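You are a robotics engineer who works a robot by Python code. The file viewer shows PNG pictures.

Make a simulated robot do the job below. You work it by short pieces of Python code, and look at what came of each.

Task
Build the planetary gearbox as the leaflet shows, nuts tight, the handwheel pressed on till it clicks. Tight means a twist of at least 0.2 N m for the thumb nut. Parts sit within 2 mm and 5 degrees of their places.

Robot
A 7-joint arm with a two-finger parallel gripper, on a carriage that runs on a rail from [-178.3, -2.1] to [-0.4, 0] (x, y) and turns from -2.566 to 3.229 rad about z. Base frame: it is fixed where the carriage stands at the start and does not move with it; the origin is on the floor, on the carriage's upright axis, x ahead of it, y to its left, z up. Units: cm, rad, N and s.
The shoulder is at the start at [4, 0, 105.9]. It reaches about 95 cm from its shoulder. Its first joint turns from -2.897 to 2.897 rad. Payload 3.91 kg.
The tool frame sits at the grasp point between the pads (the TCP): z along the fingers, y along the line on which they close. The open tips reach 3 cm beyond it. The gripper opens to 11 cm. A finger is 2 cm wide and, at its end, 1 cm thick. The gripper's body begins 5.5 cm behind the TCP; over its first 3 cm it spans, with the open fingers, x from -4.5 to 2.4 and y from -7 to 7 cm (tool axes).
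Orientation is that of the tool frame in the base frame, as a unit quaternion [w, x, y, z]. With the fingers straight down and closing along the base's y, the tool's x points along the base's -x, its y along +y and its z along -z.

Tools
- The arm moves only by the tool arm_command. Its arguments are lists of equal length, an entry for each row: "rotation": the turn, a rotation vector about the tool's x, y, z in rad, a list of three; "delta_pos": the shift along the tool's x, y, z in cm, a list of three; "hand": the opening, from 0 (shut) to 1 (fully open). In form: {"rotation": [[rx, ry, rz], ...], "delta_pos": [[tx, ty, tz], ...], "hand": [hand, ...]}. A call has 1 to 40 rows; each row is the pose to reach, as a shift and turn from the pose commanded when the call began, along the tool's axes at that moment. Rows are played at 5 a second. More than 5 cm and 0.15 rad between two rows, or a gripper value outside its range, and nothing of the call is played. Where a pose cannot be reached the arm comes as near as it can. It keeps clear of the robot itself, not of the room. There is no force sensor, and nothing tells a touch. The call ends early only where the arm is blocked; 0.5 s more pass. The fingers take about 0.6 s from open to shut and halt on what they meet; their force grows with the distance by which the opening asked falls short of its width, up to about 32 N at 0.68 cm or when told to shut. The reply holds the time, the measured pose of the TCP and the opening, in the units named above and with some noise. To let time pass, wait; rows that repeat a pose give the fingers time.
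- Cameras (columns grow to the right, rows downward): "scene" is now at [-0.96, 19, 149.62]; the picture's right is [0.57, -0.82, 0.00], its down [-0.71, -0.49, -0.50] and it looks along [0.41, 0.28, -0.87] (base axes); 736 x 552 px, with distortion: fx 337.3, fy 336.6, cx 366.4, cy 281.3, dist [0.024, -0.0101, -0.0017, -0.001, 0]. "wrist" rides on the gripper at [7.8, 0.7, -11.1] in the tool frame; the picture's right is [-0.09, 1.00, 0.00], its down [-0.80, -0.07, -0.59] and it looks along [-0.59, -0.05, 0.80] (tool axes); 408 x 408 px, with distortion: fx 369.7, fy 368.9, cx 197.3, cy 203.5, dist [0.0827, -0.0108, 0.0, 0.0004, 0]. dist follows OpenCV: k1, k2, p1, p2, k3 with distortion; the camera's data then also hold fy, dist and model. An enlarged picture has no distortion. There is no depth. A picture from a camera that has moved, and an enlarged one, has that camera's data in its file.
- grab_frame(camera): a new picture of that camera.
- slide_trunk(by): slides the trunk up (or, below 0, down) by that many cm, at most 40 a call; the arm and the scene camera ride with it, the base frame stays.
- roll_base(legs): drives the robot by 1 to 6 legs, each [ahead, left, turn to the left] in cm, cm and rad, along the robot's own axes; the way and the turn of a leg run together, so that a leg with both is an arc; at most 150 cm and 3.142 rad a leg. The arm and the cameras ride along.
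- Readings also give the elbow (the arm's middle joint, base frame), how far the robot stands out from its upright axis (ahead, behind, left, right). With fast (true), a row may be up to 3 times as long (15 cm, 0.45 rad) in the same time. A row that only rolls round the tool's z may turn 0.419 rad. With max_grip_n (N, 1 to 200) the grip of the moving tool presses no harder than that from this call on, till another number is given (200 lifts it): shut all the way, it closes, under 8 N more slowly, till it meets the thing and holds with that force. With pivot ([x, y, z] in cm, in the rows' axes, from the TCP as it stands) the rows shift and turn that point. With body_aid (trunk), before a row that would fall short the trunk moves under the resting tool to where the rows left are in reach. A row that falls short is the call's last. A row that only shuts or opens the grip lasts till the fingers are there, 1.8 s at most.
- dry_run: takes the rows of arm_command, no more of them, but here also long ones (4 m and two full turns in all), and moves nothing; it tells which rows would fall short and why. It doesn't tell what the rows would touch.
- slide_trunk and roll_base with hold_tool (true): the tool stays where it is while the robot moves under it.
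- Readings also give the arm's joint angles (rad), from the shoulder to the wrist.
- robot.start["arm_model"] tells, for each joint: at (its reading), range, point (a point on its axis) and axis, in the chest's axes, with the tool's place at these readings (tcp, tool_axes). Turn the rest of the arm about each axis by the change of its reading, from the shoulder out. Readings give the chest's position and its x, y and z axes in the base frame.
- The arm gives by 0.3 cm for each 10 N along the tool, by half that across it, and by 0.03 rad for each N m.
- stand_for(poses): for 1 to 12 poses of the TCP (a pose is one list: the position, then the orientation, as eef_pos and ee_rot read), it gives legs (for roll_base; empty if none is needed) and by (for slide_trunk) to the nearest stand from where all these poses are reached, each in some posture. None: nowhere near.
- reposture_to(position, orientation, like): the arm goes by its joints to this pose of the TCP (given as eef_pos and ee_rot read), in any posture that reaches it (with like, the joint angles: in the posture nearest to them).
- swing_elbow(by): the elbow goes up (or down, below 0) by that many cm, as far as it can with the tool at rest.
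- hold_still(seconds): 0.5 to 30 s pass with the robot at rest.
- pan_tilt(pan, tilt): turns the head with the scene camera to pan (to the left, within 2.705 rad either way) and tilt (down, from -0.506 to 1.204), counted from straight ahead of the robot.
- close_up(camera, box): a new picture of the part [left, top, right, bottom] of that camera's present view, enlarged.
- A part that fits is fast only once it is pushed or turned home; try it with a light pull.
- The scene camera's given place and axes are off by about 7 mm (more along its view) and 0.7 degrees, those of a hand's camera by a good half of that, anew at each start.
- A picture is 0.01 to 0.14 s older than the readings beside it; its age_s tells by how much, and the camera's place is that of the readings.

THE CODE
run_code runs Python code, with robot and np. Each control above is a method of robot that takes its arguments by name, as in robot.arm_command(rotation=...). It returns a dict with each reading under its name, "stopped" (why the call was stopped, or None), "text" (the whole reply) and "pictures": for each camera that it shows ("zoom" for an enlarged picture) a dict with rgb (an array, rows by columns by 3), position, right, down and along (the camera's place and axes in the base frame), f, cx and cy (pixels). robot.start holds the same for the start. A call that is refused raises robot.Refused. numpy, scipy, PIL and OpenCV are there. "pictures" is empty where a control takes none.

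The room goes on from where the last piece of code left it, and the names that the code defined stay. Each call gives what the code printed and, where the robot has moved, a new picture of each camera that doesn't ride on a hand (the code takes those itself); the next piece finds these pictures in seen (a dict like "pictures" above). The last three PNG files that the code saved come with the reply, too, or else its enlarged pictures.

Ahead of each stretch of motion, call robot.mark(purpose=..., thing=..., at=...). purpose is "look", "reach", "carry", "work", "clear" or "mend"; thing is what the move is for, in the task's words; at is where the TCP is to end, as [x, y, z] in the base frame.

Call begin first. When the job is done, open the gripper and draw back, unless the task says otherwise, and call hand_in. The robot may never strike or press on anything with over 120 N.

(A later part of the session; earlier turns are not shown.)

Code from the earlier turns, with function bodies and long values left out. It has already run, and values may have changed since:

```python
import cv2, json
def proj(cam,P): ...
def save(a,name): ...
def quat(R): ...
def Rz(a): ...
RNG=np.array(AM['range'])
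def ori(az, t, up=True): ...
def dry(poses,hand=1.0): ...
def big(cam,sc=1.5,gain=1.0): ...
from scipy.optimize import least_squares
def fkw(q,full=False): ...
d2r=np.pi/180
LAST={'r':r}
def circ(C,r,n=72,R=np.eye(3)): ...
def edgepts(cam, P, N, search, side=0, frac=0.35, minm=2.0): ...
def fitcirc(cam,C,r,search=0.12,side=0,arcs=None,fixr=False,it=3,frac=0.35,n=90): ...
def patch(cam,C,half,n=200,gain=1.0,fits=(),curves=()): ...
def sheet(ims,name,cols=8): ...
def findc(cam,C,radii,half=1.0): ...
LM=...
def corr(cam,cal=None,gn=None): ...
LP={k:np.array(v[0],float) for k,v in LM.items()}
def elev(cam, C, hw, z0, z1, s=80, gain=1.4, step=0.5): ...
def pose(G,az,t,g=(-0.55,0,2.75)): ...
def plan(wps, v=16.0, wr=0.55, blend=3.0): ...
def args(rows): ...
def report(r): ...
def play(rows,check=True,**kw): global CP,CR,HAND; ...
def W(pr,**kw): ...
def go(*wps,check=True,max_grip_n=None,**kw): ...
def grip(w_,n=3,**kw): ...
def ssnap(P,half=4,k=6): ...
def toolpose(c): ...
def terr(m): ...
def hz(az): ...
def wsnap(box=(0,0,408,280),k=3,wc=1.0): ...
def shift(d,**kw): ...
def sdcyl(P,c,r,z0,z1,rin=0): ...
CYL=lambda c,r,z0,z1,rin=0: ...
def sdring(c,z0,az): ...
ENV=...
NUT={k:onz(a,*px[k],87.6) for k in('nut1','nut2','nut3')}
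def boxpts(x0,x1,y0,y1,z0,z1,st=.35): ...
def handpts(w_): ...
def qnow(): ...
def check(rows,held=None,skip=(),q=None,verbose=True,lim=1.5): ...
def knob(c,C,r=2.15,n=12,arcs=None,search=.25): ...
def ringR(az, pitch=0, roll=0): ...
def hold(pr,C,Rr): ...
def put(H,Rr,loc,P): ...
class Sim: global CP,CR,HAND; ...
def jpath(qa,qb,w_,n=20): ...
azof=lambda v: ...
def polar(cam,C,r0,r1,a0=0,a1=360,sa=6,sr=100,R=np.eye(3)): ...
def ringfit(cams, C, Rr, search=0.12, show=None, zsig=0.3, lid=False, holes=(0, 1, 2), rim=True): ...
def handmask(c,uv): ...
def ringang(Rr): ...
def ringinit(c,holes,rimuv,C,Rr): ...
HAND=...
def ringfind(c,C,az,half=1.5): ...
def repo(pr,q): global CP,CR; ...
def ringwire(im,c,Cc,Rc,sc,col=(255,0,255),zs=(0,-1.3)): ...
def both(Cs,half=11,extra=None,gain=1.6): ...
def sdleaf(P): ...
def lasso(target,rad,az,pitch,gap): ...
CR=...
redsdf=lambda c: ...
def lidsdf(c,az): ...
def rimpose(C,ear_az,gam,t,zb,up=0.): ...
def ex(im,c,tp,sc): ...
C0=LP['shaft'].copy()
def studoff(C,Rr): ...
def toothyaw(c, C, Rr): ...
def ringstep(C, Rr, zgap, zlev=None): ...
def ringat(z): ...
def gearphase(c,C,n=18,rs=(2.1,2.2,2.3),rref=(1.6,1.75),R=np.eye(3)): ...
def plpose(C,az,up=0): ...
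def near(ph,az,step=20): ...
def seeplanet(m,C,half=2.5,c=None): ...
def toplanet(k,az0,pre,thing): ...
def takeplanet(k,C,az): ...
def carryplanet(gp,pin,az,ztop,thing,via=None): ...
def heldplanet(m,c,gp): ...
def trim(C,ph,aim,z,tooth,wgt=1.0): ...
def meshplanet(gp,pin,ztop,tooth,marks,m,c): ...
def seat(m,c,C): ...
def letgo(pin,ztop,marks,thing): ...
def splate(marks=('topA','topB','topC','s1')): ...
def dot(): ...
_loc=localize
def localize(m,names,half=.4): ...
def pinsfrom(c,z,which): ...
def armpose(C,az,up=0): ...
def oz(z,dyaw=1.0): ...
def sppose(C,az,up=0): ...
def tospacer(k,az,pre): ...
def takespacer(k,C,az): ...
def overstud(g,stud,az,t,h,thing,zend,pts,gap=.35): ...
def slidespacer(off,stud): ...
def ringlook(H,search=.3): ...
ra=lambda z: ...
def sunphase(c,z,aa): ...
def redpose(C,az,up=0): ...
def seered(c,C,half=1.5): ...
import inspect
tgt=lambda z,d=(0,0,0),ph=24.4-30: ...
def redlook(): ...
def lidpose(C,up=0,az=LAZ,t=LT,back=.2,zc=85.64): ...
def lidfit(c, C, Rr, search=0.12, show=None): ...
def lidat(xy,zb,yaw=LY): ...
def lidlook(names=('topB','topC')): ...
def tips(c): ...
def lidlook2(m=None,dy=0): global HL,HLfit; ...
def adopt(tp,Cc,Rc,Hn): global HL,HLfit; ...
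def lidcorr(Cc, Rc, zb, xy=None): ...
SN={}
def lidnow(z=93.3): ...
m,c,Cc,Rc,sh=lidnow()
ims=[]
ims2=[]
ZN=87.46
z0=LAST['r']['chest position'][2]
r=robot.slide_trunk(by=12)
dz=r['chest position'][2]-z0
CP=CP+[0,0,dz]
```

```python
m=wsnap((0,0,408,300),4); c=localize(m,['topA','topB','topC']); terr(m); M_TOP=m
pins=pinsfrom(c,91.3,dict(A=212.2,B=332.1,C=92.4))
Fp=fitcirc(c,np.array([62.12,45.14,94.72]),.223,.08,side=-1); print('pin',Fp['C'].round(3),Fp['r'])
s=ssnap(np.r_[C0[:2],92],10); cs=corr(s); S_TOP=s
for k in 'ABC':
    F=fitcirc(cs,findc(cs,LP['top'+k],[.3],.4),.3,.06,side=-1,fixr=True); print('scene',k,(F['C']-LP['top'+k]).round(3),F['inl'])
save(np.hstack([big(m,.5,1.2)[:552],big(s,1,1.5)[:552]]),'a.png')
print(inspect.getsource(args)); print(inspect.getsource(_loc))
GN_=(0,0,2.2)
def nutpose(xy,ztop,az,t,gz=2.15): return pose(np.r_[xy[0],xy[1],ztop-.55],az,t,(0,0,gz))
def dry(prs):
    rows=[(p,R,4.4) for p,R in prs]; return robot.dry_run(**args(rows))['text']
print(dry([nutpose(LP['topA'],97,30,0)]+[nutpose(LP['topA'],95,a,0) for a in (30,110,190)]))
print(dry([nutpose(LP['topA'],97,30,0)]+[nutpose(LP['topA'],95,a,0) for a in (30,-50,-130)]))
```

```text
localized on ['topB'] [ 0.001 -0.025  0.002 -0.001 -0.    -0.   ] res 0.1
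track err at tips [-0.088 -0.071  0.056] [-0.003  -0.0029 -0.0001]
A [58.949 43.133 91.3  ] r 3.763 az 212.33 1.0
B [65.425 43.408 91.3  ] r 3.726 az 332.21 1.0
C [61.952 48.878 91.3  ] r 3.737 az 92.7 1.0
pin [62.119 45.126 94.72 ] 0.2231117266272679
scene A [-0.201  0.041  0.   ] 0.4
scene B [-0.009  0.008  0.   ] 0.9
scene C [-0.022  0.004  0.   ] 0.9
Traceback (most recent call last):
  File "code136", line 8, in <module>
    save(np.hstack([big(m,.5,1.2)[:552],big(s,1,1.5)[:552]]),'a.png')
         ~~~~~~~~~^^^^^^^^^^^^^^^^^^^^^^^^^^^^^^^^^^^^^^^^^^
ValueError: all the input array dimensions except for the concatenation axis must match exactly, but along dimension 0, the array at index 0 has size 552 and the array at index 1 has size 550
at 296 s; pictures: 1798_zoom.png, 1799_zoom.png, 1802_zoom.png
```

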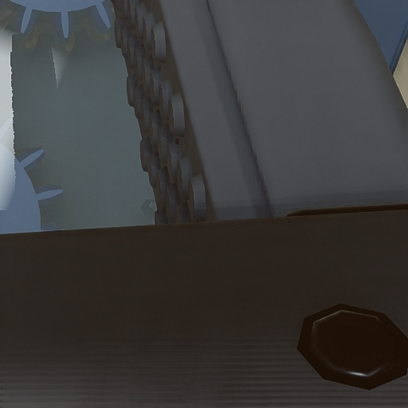

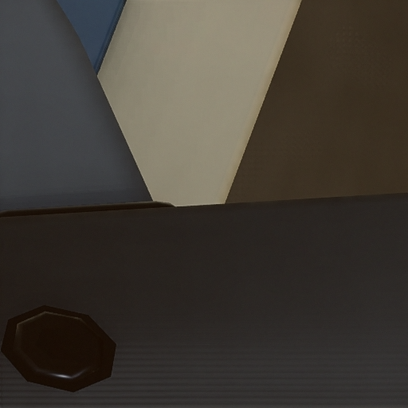

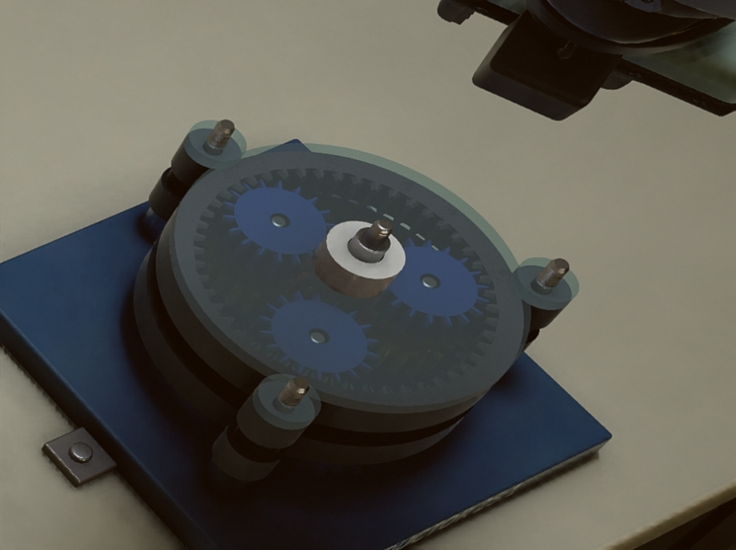

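```python
save(big(m,.6,1.2),'a.png')
def nutpose(xy,ztop,az,t,gz=2.15): return pose(np.r_[xy[0],xy[1],ztop-.55],az,t,(0,0,gz))
def dry(prs):
    rows=[(p,R,4.4) for p,R in prs]
    try: return robot.dry_run(**args(rows))['text']
    except Exception as e: return 'refused '+str(e)
print('A ccw',dry([nutpose(LP['topA'],97,30,0)]+[nutpose(LP['topA'],95,a,0) for a in (30,110,170,190,200)]))
print('A cw',dry([nutpose(LP['topA'],97,30,0)]+[nutpose(LP['topA'],95,a,0) for a in (30,-50,-110,-130,-140)]))
for k,a0 in (('B',30.7),('C',41.3)):
  for t in (25,32):
    for sg in (1,-1):
      print(k,t,sg,dry([nutpose(LP['top'+k],97,a0,t)]+[nutpose(LP['top'+k],95,a0+sg*a,t) for a in (0,20,40,50,55,60,65,70,75)])[:250])
```

```text
A ccw every row is in reach
A cw would fall short: row 5, 6 (row 5: joint 5, 7 at its end (1 is at the shoulder); short by 0.2 cm and 0.07 rad; another posture of the arm reaches the last pose; with body_aid the robot looks for a place from which the rows are in reach)
B 25 1 every row is in reach
B 25 -1 every row is in reach
B 32 1 every row is in reach
B 32 -1 every row is in reach
C 25 1 would fall short: row 9, 10 (row 9: the arm is stretched; short by 0.2 cm and 0.052 rad; no clear posture reaches the last pose from here; it does with the tool turned by [0.489, -0.14, -0.157] rad about the base axes; with body_aid the robot looks f
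C 25 -1 would fall short: row 9, 10 (row 9: the arm is stretched; short by 0.1 cm and 0.07 rad; no clear posture reaches the last pose from here; it does with the tool turned by [0.401, -0.262, 0.227] rad about the base axes; with body_aid the robot looks fo
C 32 1 would fall short: row 10 (row 10: the arm is stretched; short by 0.3 cm and 0.087 rad; no clear posture reaches the last pose from here; it does with the tool turned by [0.471, -0.122, -0.192] rad about the base axes; with body_aid the robot looks fo
C 32 -1 would fall short: row 10 (row 10: the arm is stretched; short by 0.3 cm and 0.087 rad; no clear posture reaches the last pose from here; it does with the tool turned by [0.367, -0.244, 0.279] rad about the base axes; with body_aid the robot looks for
at 296 s; pictures: scene, a.png
```

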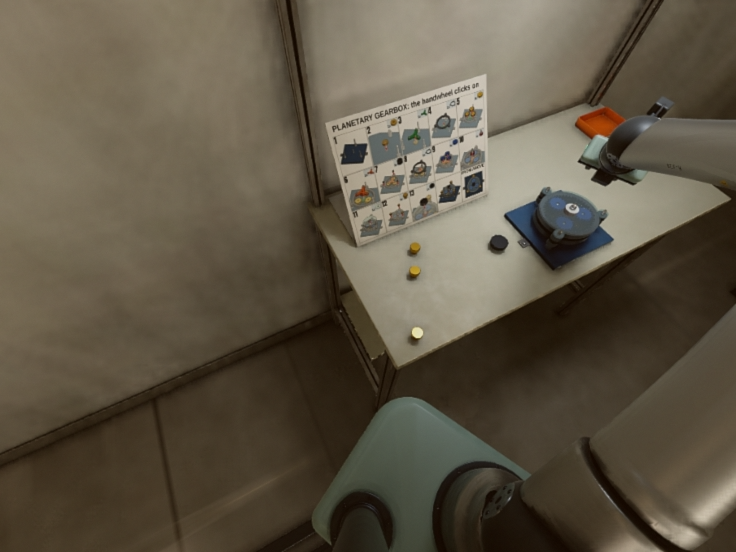

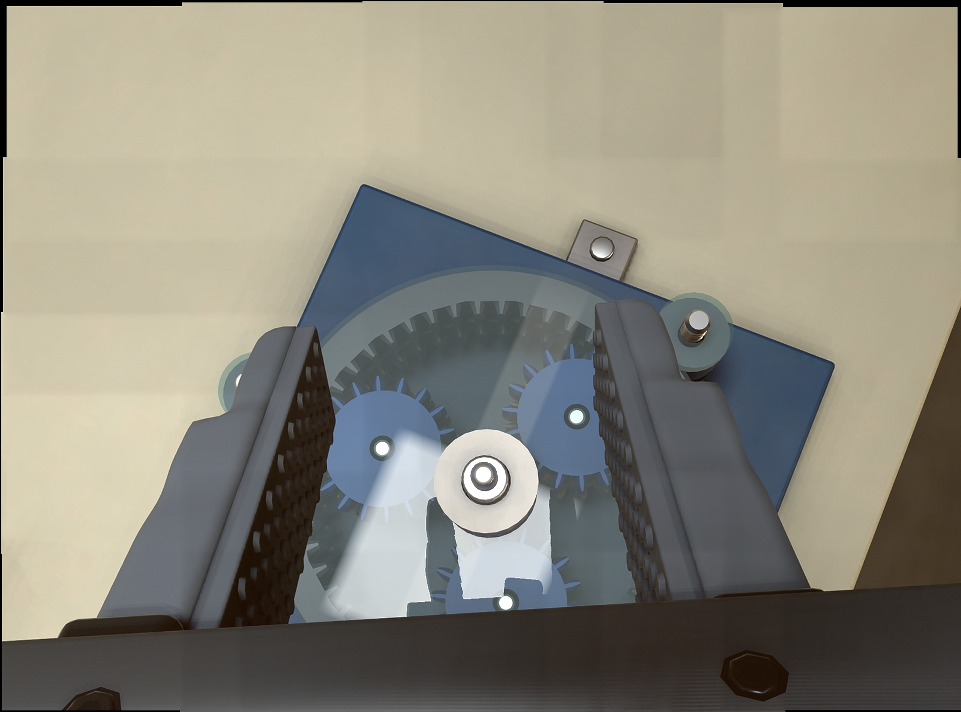

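```python
dot()
for k,v in pins.items(): LP['o'+k]=np.array({'A':[58.947,43.14,91.3],'B':[65.422,43.403,91.3],'C':[61.962,48.875,91.3]}[k]); LM['o'+k]=('',[.22],-1)
LP['pin']=np.array([62.115,45.135,94.72]); LM['pin']=('',[.223],-1); print(LM['topA'])
N=NUT['nut3']
rows=plan([W(pose([38,42,101],50,20,(0,0,2.15)),w=4.4,b=10),W(nutpose(N,ZN+7,62,0),b=3),W(nutpose(N,ZN+3,62,0),v=8)],v=22); Q=check(rows); print(Q[-1].round(2))
print(robot.dry_run(**args(rows))['text'])
rows2=rows[-1:]+[(*nutpose(N,ZN,62,0),4.4)]
print(dry([r_[:2] for r_ in rows[2::3]]+[nutpose(N,ZN,62,0),nutpose(N,ZN+8,62,0),nutpose([35,38],98,46,0),nutpose(LP['topA'],98,30,0),nutpose(LP['topA'],95,30,0)]))
```

```text
(None, [0.3], -1)
17 rows; stretch 57.51 ikerr 0.00 q6 -0.65 -0.47 q5 1.78 2.2 | 
[-0.02  0.67  0.89  2.39  2.04 -0.57  1.24]
every row is in reach
every row is in reach
at 296 s; pictures: scene, a.png
```

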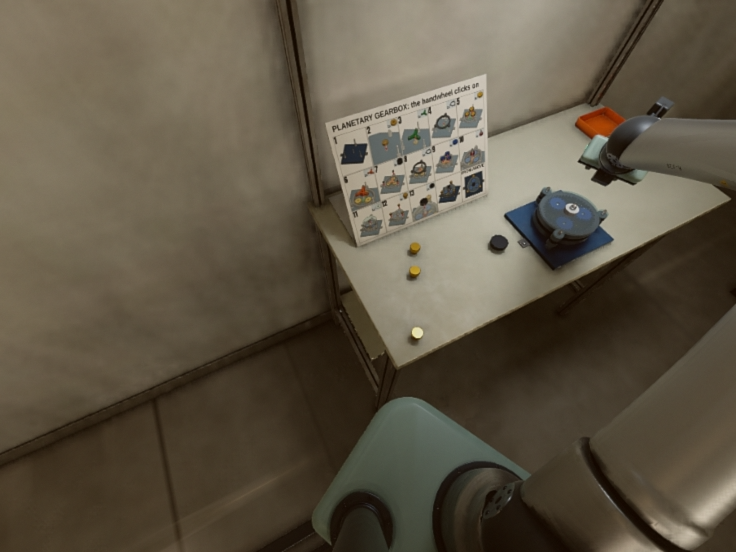

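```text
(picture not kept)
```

```python
robot.mark(purpose='reach',thing='thumb nut',at=nutpose(N,ZN,62,0)[0].tolist())
play(rows)
m=wsnap((0,0,408,330)); c=corr(m); terr(m); M_N3=m
F=fitcirc(c,findc(c,N,[1.22],.6),1.22,.12,side=-1); print(F['C'].round(3),F['r'].round(3),F['inl'])
save(np.hstack([elev(c,F['C'],2.2,83,91,s=90,gain=1.1,step=.25),patch(c,F['C'],2,720,1.0,[F])]),'b.png'); save(big(m,.7,1.1),'a.png')
```

```text
t 300.7 cmd [12.43 34.92 92.06] err [ 0.05 -0.09  0.09] [ 0.003 -0.005  0.005] w 4.35 q [-0.035, 0.656, 0.866, 2.396, 2.051, -0.553, 1.229] chest z 113.7  joints allow a turn about the tool's z of: [2.443, -4.363]
track err at tips [ 0.049 -0.005  0.056] [ 0.0029 -0.0057  0.0032]
[12.535 34.965 87.46 ] 1.213 0.5555555555555556
at 301 s; pictures: scene, b.png, a.png
```

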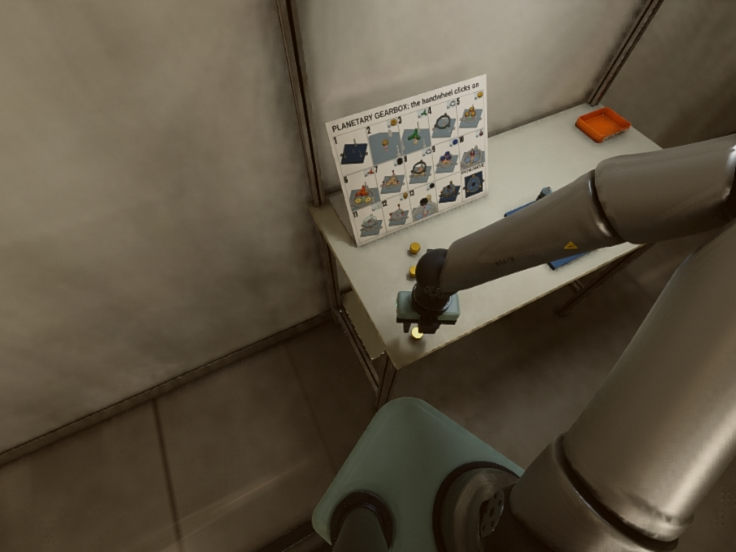

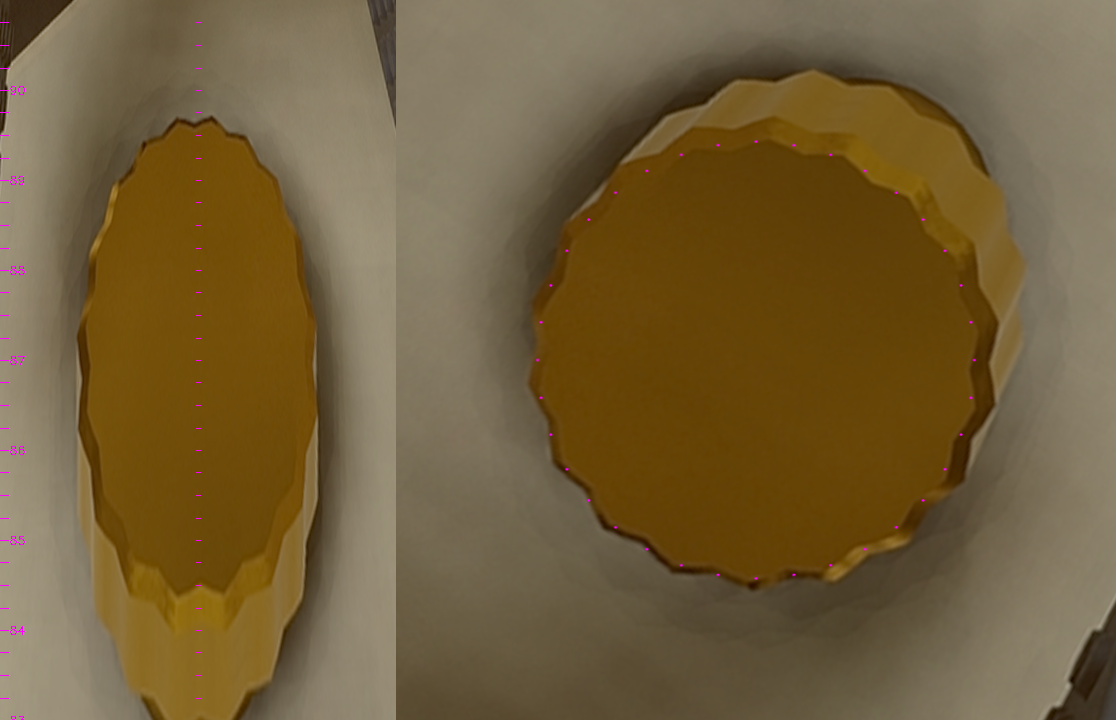

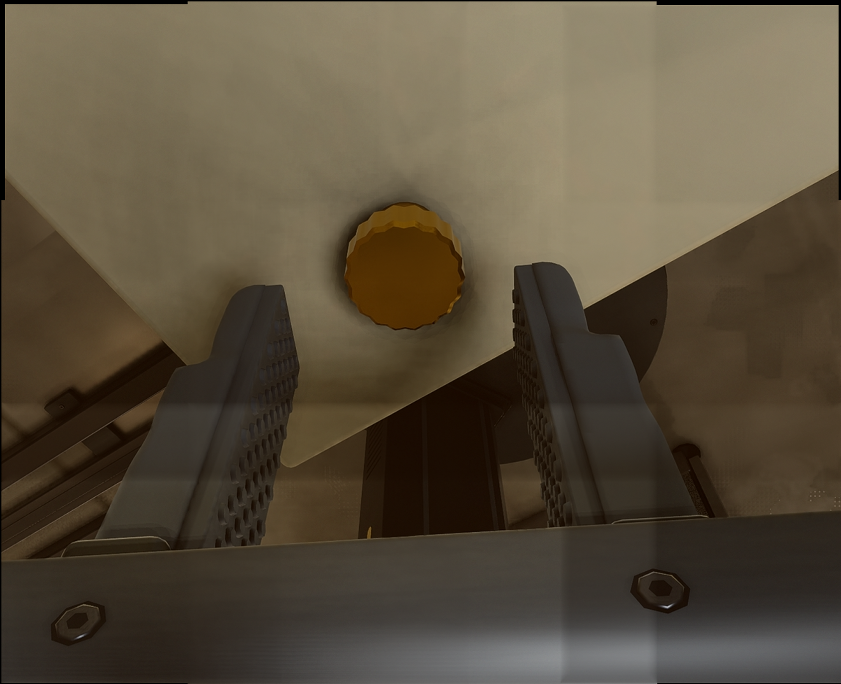

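```python
ZN=87.36; NH=2.36
def nutfit(c,C,R=np.eye(3),search=.15,show=None,r0=1.21):
    # centre (in the plane through C) and flute phase of a thumb nut's top face
    a=np.linspace(0,2*np.pi,288,endpoint=False); C=np.array(C,float); r=r0; N_=np.c_[np.cos(a),np.sin(a),0*a]@R.T
    for it in range(3):
        P=C+r*N_; d=edgepts(c,P,N_,search,-1,frac=.25,minm=1.0); k=np.isfinite(d)
        if c['name']=='wrist': k&=~handmask(c,proj(c,P))
        A=np.c_[np.cos(a),np.sin(a),a*0+1,np.cos(18*a),np.sin(18*a)][k]; s=least_squares(lambda x:A@x-d[k],np.zeros(5),loss='cauchy',f_scale=.012); x=s.x
        C=C+R@np.r_[x[:2],0]; r+=x[2]; search=.1
    ph=np.degrees(np.arctan2(x[4],x[3]))/18%20; o=c['position']; C3=o+(C-o)*r0/r
    print('nut',C.round(3),'r',round(r,4),'by size',C3.round(3),'flute',round(np.hypot(*x[3:]),3),round(ph,2),'inl',(np.abs(s.fun)<.025).mean().round(2),k.sum())
    if show is not None: show.append(patch(c,C,2,400,1.1,curves=[C+((r+np.hypot(*x[3:])*np.cos(18*(a-ph*d2r)))[:,None]*N_)[::4]]))
    return C,r,ph,C3
sh=[]; Cn,r_,ph,C3=nutfit(c,np.r_[F['C'][:2],ZN],show=sh)
e=terr(m); pr=nutpose(Cn-e*.5,ZN,62,0); go(W(pr,v=6)); grip(0,3)
m=wsnap(); c=corr(m); terr(m); Cn2,r2,ph2,C32=nutfit(c,Cn,show=sh); tp=toolpose(c); print('in tool',(tp[1].T@(Cn2-tp[0])).round(3))
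sheet(sh,'b.png'); save(big(m,.67,1.1),'a.png')
```

```text
nut [12.523 34.923 87.36 ] r 1.2086 by size [12.518 34.915 87.341] flute 0.024 7.49 inl 0.73 288
track err at tips [ 0.049 -0.005  0.056] [ 0.0029 -0.0057  0.0032]
t 301.7 cmd [12.5  34.93 88.96] err [-0.01  0.02  0.17] [ 0.002 -0.003  0.005] w 4.35 q [-0.127, 0.719, 0.75, 2.386, 1.915, -0.499, 1.346] chest z 113.71  joints allow a turn about the tool's z of: [2.443, -4.363]
t 302.7 cmd [12.5  34.93 88.96] err [ 0.04 -0.01  0.21] [ 0.    -0.004  0.005] w 2.51 q [-0.126, 0.719, 0.752, 2.386, 1.92, -0.501, 1.339] chest z 113.7  joints allow a turn about the tool's z of: [2.443, -4.363]
track err at tips [0.019 0.041 0.102] [ 0.0026 -0.0016  0.004 ]
nut [12.468 34.875 87.36 ] r 1.2096 by size [12.466 34.873 87.356] flute 0.024 7.61 inl 0.76 218
in tool [-0.101 -0.002  1.702]
at 303 s; pictures: scene, b.png, a.png
```

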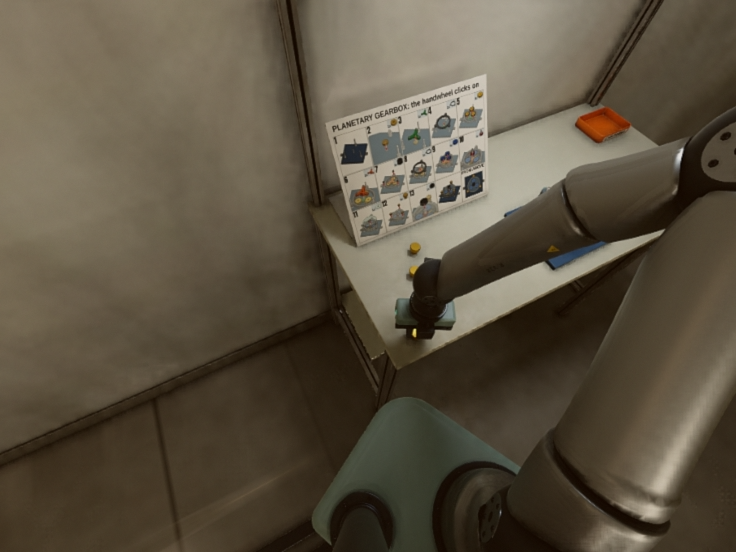

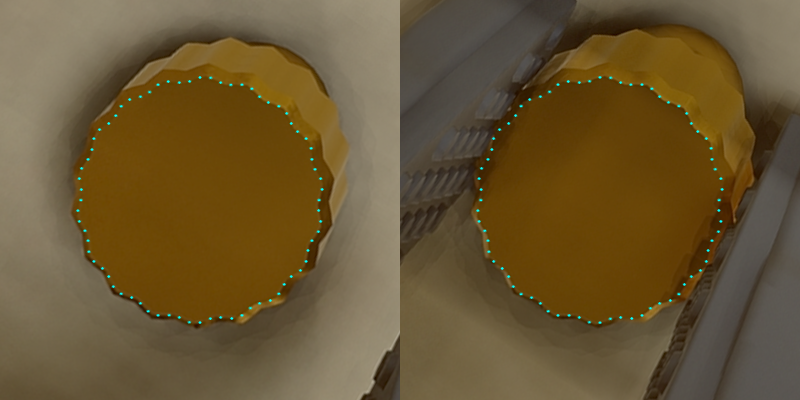

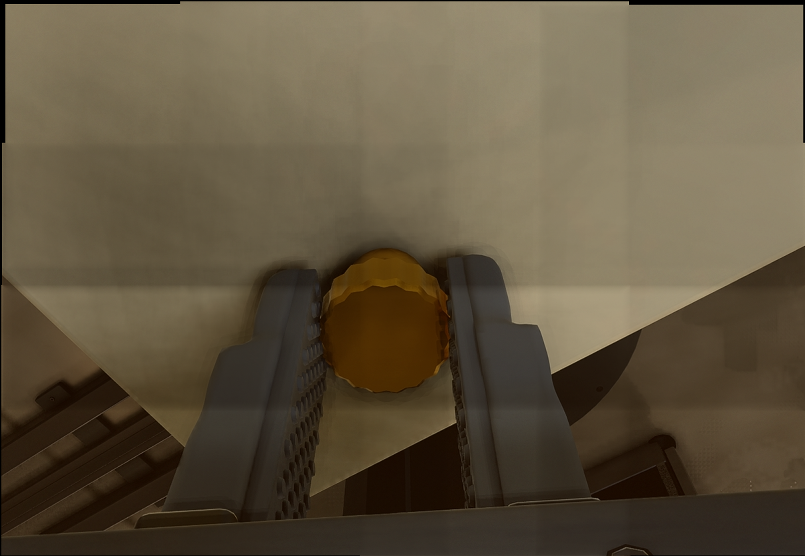

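```python
def neckfit(c,B,R=np.eye(3),r=None,search=.15,show=None,hw=38):
    a0=azof(c['position']-B); a=np.linspace(a0-hw,a0+hw,50)*d2r; N_=np.c_[np.cos(a),np.sin(a),0*a]@R.T; rr=RNK if r is None else r; B=np.array(B,float)
    for it in range(3):
        d=edgepts(c,B+rr*N_,N_,search,0,minm=1.); k=np.isfinite(d); A=np.c_[np.cos(a),np.sin(a)][k] if r is None else np.ones((k.sum(),1))
        s=least_squares(lambda x:A@x-d[k],np.zeros(A.shape[1]),loss='cauchy',f_scale=.01); search=.07
        if r is None: B=B+R@np.r_[s.x,0]
        else: rr+=s.x[0]
    if show is not None: show.append(patch(c,B,1.6,400,1.3,curves=[B+rr*N_[::3]]))
    print('neck',B.round(3),round(rr,3),(np.abs(s.fun)<.02).mean().round(2)); return B,rr
sh=[]; _,RNK=neckfit(c,np.r_[Cn2[:2],85.0],r=.85,show=sh); neckfit(c,np.r_[Cn2[:2],85.0],show=sh)
HN=hold(tp,Cn2,Rz(ph2*d2r)); AZ0=62
def nutat(xy,zb,az): return put(HN,Rz((ph2+az-AZ0)*d2r),(0,0,-NH),np.r_[xy[0],xy[1],zb])
tA=LP['topA']; loc=np.vstack([circ([0,0,-NH],.87,16),circ([0,0,-1.1],1.32,16)]); NHELD=HN[0]+loc@HN[1].T
robot.mark(purpose='carry',thing='thumb nut',at=nutat(tA,92.7,80)[0].tolist())
rows=plan([shift((0,0,4),v=12,b=3),W(nutat((30,37.5),95,68),b=8),W(nutat(tA,97.3,80),b=2),W(nutat(tA,95.1,80),v=6)],v=20); check(rows[1:],NHELD,skip=('nut3',),lim=2); play(rows)
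m=wsnap(); c=localize(m,['topA','oA','pin','oC']); terr(m); tp=toolpose(c)
Cn3,r3,ph3,C33=nutfit(c,tp[0]+tp[1]@HN[0],tp[1]@HN[1],show=sh); B3,_=neckfit(c,tp[0]+tp[1]@(HN[0]+HN[1]@[0,0,-NH]),show=sh); print('top-stud',(Cn3-tA).round(3),'neck-stud',(B3-tA).round(3))
sheet(sh,'b.png'); save(big(m,.8,1.1),'a.png')
```

```text
neck [12.468 34.875 85.   ] 0.922 1.0
neck [12.465 34.877 85.   ] 0.922 1.0
16 rows; stretch 64.97 ikerr 0.00 q6 -1.27 -0.57 q5 2.07 2.27 | 
t 306.7 cmd [55.01 41.02 99.16] err [-0.02 -0.02  0.08] [ 0.001 -0.001  0.002] w 2.51 q [0.349, 1.11, 0.988, 1.227, 2.234, -1.248, -0.267] chest z 113.71  joints allow a turn about the tool's z of: [3.491, -2.793]
localized on ['oA'] [ 0.028  0.06  -0.014  0.001 -0.     0.   ] res 0.1
track err at tips [0.031 0.108 0.029] [ 0.0005 -0.0017  0.0022]
nut [55.026 41.03  97.489] r 1.2175 by size [55.039 41.075 97.567] flute 0.027 0.16 inl 0.78 215
neck [55.027 41.038 95.129] 0.922 0.92
top-stud [0.032 0.105 4.524] neck-stud [0.034 0.113 2.164]
at 307 s; pictures: scene, b.png, a.png
```

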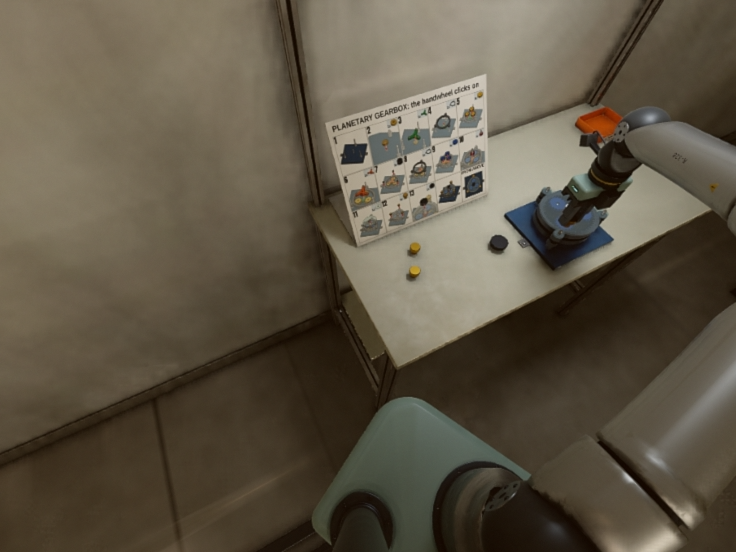

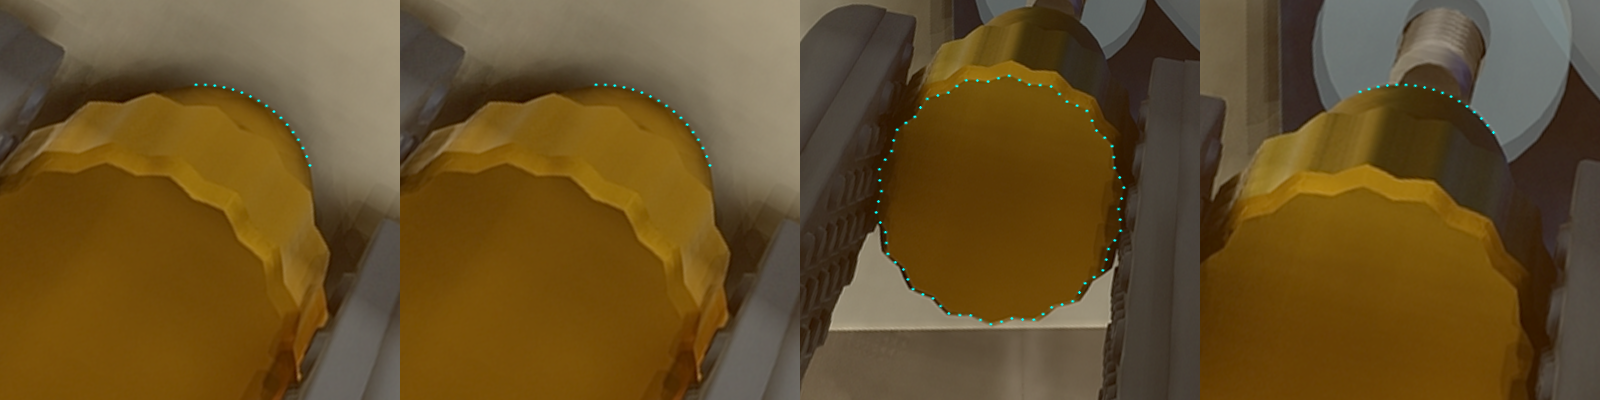

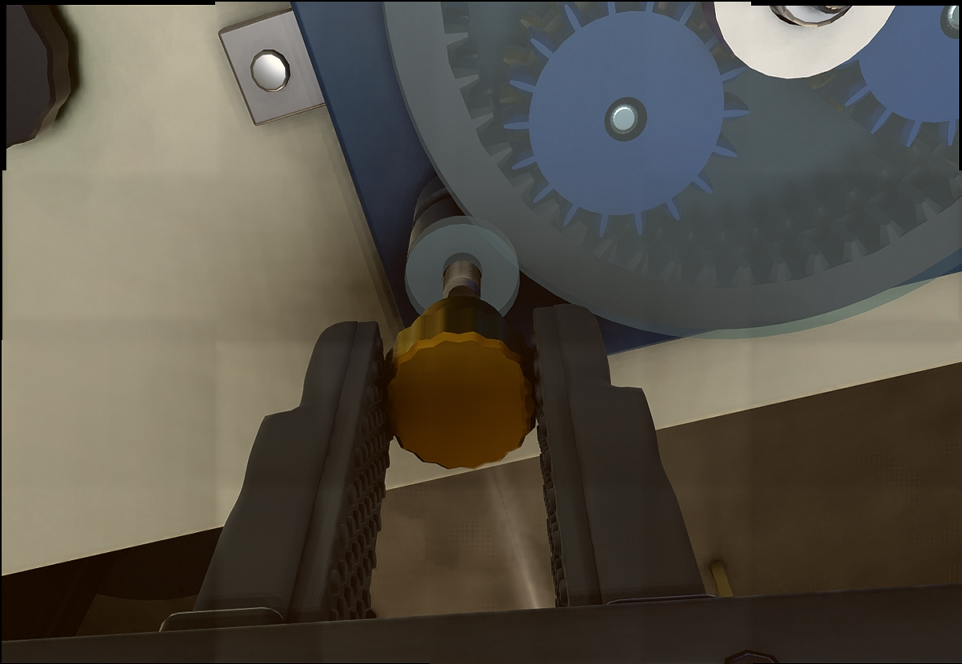

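```python
a0=azof(c['position']-tA); Ft=fitcirc(c,tA,.3,.07,side=-1,arcs=[(a0-75,a0+75)],fixr=True); print((Ft['C']-tA).round(3),Ft['inl'])
Fe=fitcirc(c,np.r_[tA[:2],91.97],1.245,.1,side=1,arcs=[(a0+60,a0+130),(a0-130,a0-85)],fixr=True); print((Fe['C']-tA).round(3),Fe['inl'])
s=ssnap(tA+[0,0,1.5],3); cs=corr(s)
save(np.hstack([patch(c,tA,1.8,700,1.1,[Ft,Fe]),elev(cs,tA,2.5,91,98,s=100,gain=1.8,step=.25)]),'a.png')
```

```text
[-0.012  0.009  0.   ] 0.972972972972973
[-0.016 -0.006 -0.995] 0.8928571428571429
at 307 s; pictures: a.png
```

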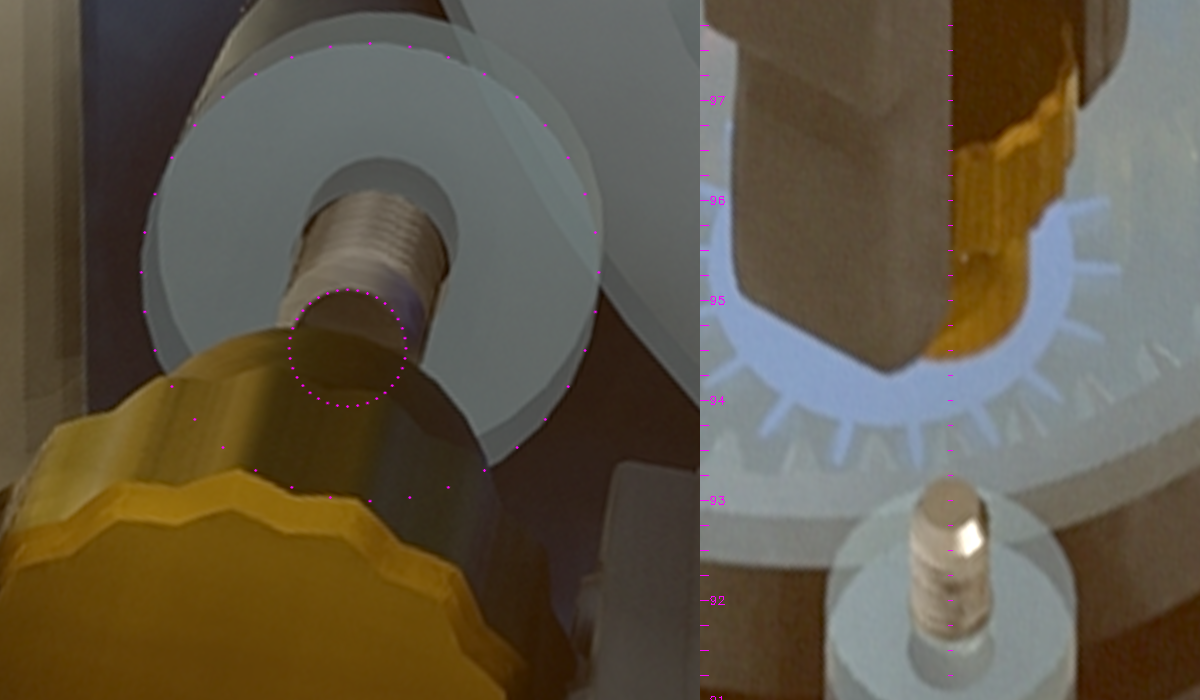

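```python
def nutlook(stud,names,scene=True):
    t_=LP['top'+stud]; m=wsnap(); c=localize(m,names); terr(m); tp=toolpose(c); sh=[]
    Cn,r_,ph,C3=nutfit(c,tp[0]+tp[1]@HN[0],tp[1]@HN[1],show=sh); print('in tool',(tp[1].T@(Cn-tp[0])).round(3),'held',HN[0].round(3),'top-stud',(Cn-t_).round(3))
    ims=[big(m,.6,1.2)[:490],cv2.resize(sh[0],(490,490))]
    if scene: s=ssnap(t_+[0,0,1.],3); ims.append(elev(corr(s),t_,2.2,90.6,95.5,s=100,gain=1.8,step=.25)[:490])
    save(np.hstack(ims),'a.png'); return m,c,tp,Cn
d=np.array([-.045,-.105,0]); go(shift(d+[0,0,-.9],v=4,b=.3),shift(d+[0,0,-1.9],v=3))
m,c,tp,Cn=nutlook('A',['oA'])
```

```text
t 307.7 cmd [54.97 40.91 97.26] err [0.03 0.11 0.24] [ 0.001 -0.001  0.002] w 2.51 q [0.351, 1.129, 0.976, 1.244, 2.22, -1.218, -0.257] chest z 113.71  joints allow a turn about the tool's z of: [3.491, -2.793]
localized on ['oA'] [-0.032  0.002 -0.004  0.     0.    -0.   ] res 0.1
track err at tips [-0.045  0.071  0.091] [ 0.0006 -0.0011  0.0017]
nut [54.908 40.888 95.651] r 1.2187 by size [54.923 40.94  95.741] flute 0.024 0.28 inl 0.77 214
in tool [-0.103  0.004  1.702] held [-0.101 -0.002  1.702] top-stud [-0.086 -0.037  2.686]
at 308 s; pictures: scene, a.png
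```

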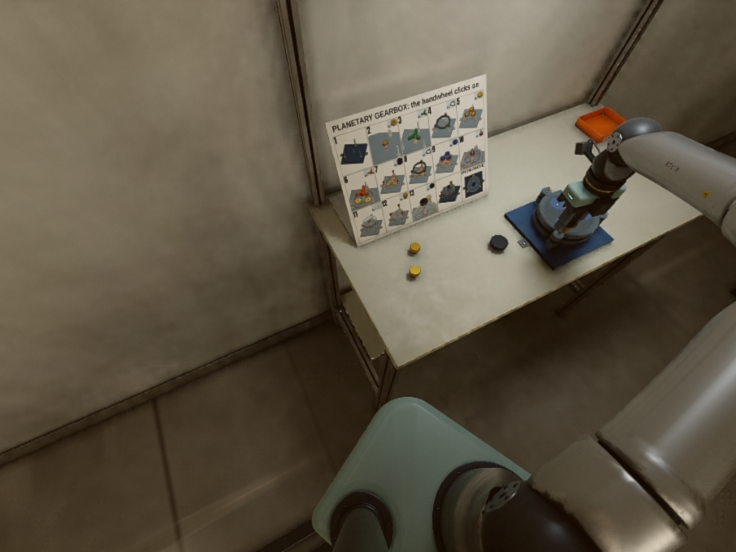

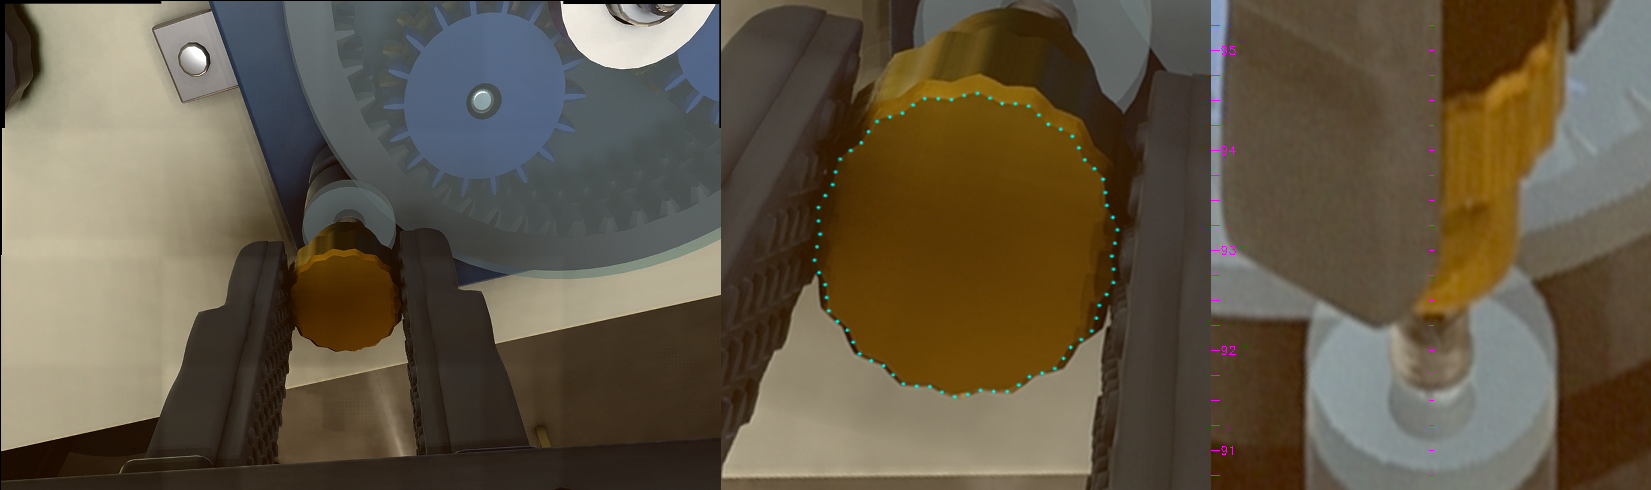

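```python
d=np.array([.06,.04,0]); go(shift(d+[0,0,-.2],v=1.5,b=.05),shift(d+[0,0,-.68],v=1.2))
m,c,tp,Cn=nutlook('A',['oA'])
```

```text
t 308.8 cmd [55.03 40.95 96.58] err [0.   0.04 0.13] [-0.002 -0.001  0.002] w 2.51 q [0.347, 1.14, 0.969, 1.243, 2.215, -1.21, -0.255] chest z 113.71  joints allow a turn about the tool's z of: [3.491, -2.793]
localized on ['oA'] [ 0.009  0.046 -0.013  0.001 -0.     0.   ] res 0.1
track err at tips [-0.026  0.058  0.03 ] [-0.0012 -0.0011  0.0016]
nut [54.988 40.914 94.91 ] r 1.2203 by size [55.006 40.975 95.016] flute 0.025 0.39 inl 0.79 213
in tool [-0.104  0.005  1.702] held [-0.101 -0.002  1.702] top-stud [-0.006 -0.011  1.945]
at 309 s; pictures: scene, a.png
```

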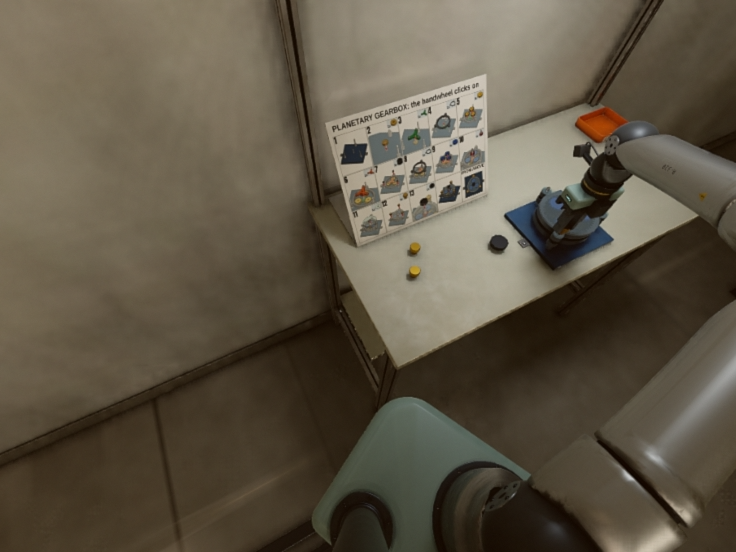

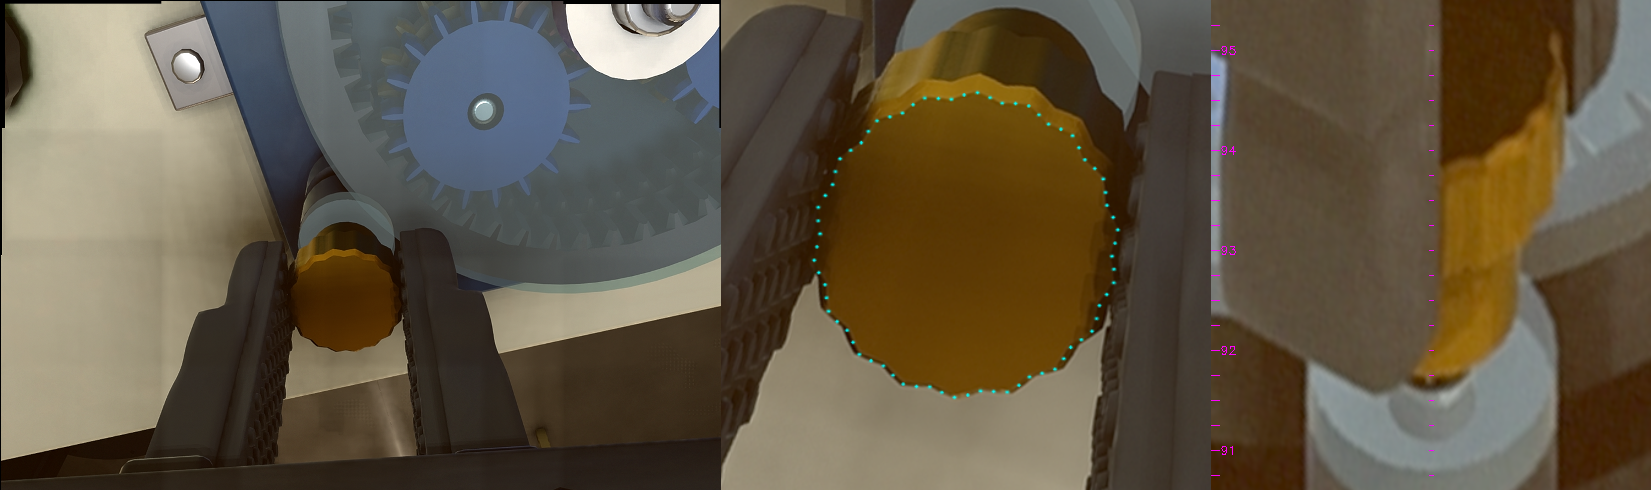

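```python
go(shift([0,0,-.27],v=.8))
m,c,tp,Cn=nutlook('A',['oA'])
```

```text
t 309.4 cmd [55.03 40.95 96.31] err [-0.05 -0.07  0.19] [-0.002 -0.001  0.002] w 2.51 q [0.347, 1.143, 0.967, 1.243, 2.213, -1.208, -0.255] chest z 113.71  joints allow a turn about the tool's z of: [3.491, -2.793]
localized on ['oA'] [ 0.001  0.022 -0.007  0.    -0.     0.   ] res 0.0
track err at tips [-0.023  0.051  0.112] [-0.0012 -0.0002  0.0021]
nut [54.998 40.921 94.722] r 1.2219 by size [55.019 40.992 94.845] flute 0.025 0.4 inl 0.81 211
in tool [-0.09   0.009  1.702] held [-0.101 -0.002  1.702] top-stud [ 0.004 -0.004  1.757]
at 309 s; pictures: scene, a.png
```

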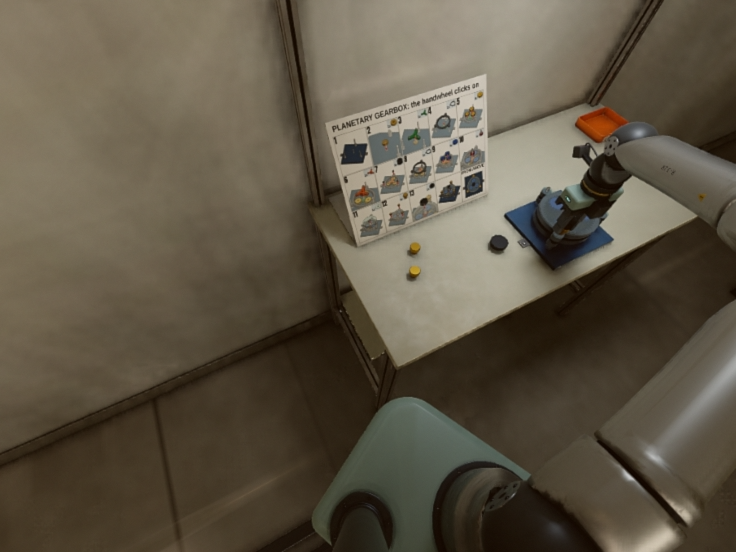

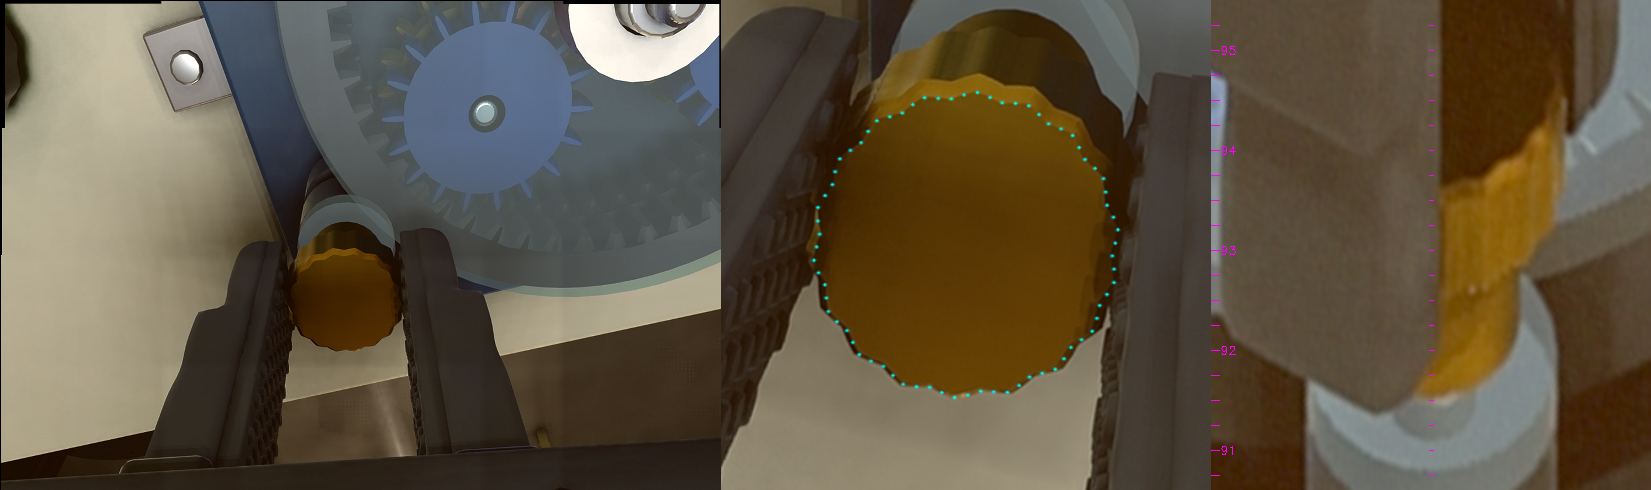

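```python
def turnrows(ax,dang,dz,step=.14,w_=None,ease=True):
    # rows that turn the commanded pose about the upright axis through ax by dang (deg, + = anticlockwise from above)
    a=abs(dang)*d2r; n=int(np.ceil(a/step))+(1 if ease else 0)
    wts=np.ones(n); 
    if ease and n>2: wts[0]=wts[-1]=.5
    s=np.cumsum(wts)/wts.sum(); ax=np.r_[ax[:2],0]
    return [(ax+Rz(dang*d2r*u)@(CP-ax)+[0,0,dz*u],Rz(dang*d2r*u)@CR,HAND if w_ is None else w_) for u in s]
ax=CP+CR@np.array([-.09,.005,1.7]); print(ax.round(3))
robot.mark(purpose='work',thing='thumb nut',at=CP.tolist())
rows=turnrows(ax,-170,-.09); play(rows)
m=wsnap(); c=corr(m); terr(m); tp=toolpose(c); sh=[]
Cn,r_,ph,C3=nutfit(c,tp[0]+tp[1]@HN[0],tp[1]@HN[1],show=sh); print('in tool',(tp[1].T@(Cn-tp[0])).round(3),'top-stud',(Cn-tA).round(3))
s=ssnap(tA+[0,0,1.],3); save(np.hstack([big(m,.6,1.2)[:490],cv2.resize(sh[0],(490,490)),elev(corr(s),tA,2.2,90.6,95.5,s=100,gain=1.8,step=.25)[:490]]),'a.png')
```

```text
[55.017 40.869 94.612]
t 314.6 cmd [55.02 40.78 96.22] err [-0.02  0.01  0.23] [ 0.003 -0.     0.004] w 2.48 q [0.202, 1.009, 0.625, 1.246, 2.541, -1.068, 2.555] chest z 113.85  joints allow a turn about the tool's z of: [0.524, -5.76]
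track err at tips [0.034 0.029 0.142] [0.0033 0.0011 0.0035]
nut [55.053 40.886 94.663] r 1.2134 by size [55.051 40.865 94.698] flute 0.026 20.0 inl 0.82 210
in tool [-0.081  0.004  1.702] top-stud [ 0.06  -0.039  1.697]
at 315 s; pictures: scene, a.png
```

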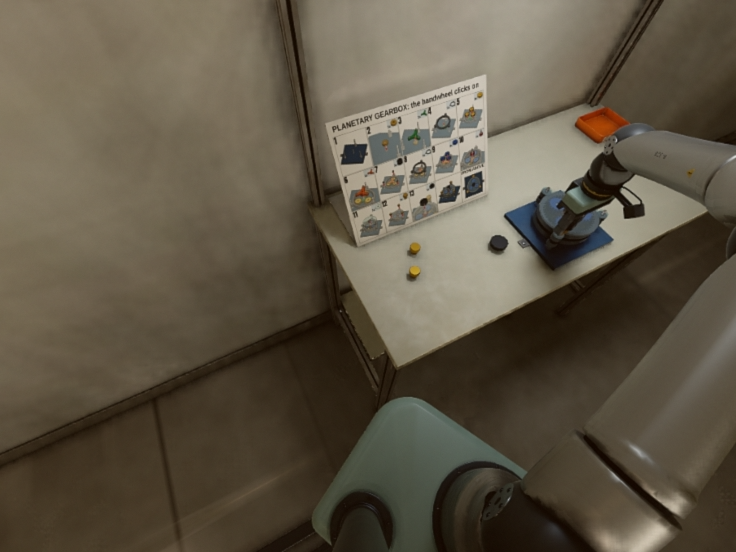

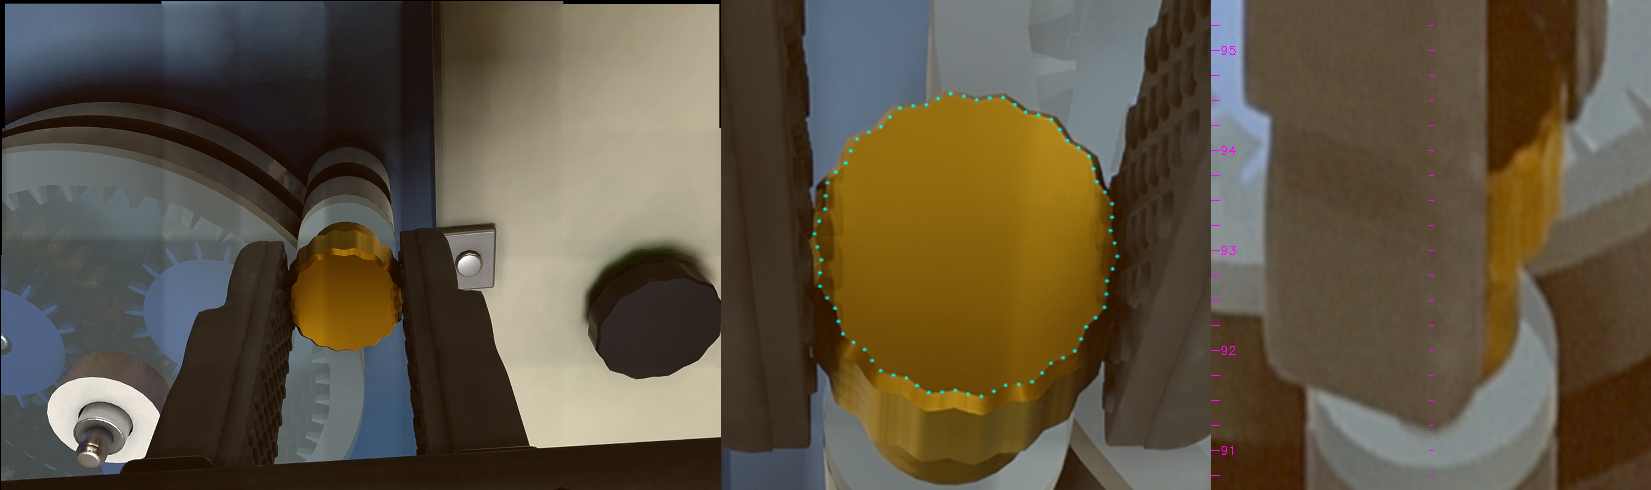

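```python
def rollrows(dang,dz=0,w_=None,step=.40):
    a=abs(dang)*d2r; n=int(np.ceil(a/step))+1; wts=np.ones(n); wts[0]=wts[-1]=.5; s=np.cumsum(wts)/wts.sum()
    return [(CP+[0,0,dz*u],CR@Rz(-dang*d2r*u),HAND if w_ is None else w_) for u in s]
AXA=np.r_[ax[:2],0]
robot.mark(purpose='work',thing='thumb nut',at=[ax[0],ax[1],96.25])
R0=ori(-90*d2r,0); p0=np.r_[ax[:2],96.27]
with Sim():
    CP,CR,HAND=p0,R0,4.2; rr=rollrows(280)
rows=[(CP,CR,4.2),(p0,R0,4.2)]+rr; print(len(rows),azof(rows[-1][1][:,0])); play(rows)
def nutheight(stud,z0,show=True,ref=('topB','topC','pin')):
    t_=LP['top'+stud]; m=wsnap(); c=corr(m); terr(m); sh=[]
    Cn,r_,ph,C3=nutfit(c,np.r_[t_[:2],z0],search=.2,show=sh); tp=toolpose(c); print('in tool',(tp[1].T@(Cn-tp[0])).round(3))
    s=ssnap(np.r_[C0[:2],93],10); cs=corr(s)
    if show: save(np.hstack([big(m,.6,1.2)[:490],cv2.resize(sh[0],(490,490)),elev(cs,t_,2.2,90.8,95.7,s=100,gain=1.8,step=.25)[:490]]),'a.png')
    return m,c,s,cs,Cn,ph
m,c,s,cs,Cn,ph=nutheight('A',94.66)
```

```text
16 189.99999999999997
Traceback (most recent call last):
  File "code147", line 10, in <module>
    rows=[(CP,CR,4.2),(p0,R0,4.2)]+rr; print(len(rows),azof(rows[-1][1][:,0])); play(rows)
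                                                                                ~~~~^^^^^^
  File "code21", line 45, in play
    if 'every row is in reach' not in t: raise RuntimeError(t)
                                         ^^^^^^^^^^^^^^^^^^^^^
RuntimeError: would fall short: row 11, 12, 13, 14, 15, 16 (row 11: joint 5, 7 at its end (1 is at the shoulder); short by 0.1 cm and 2.443 rad; another posture of the arm reaches the last pose; with body_aid the robot looks for a place from which the rows are in reach)
at 315 s; pictures: scene
```

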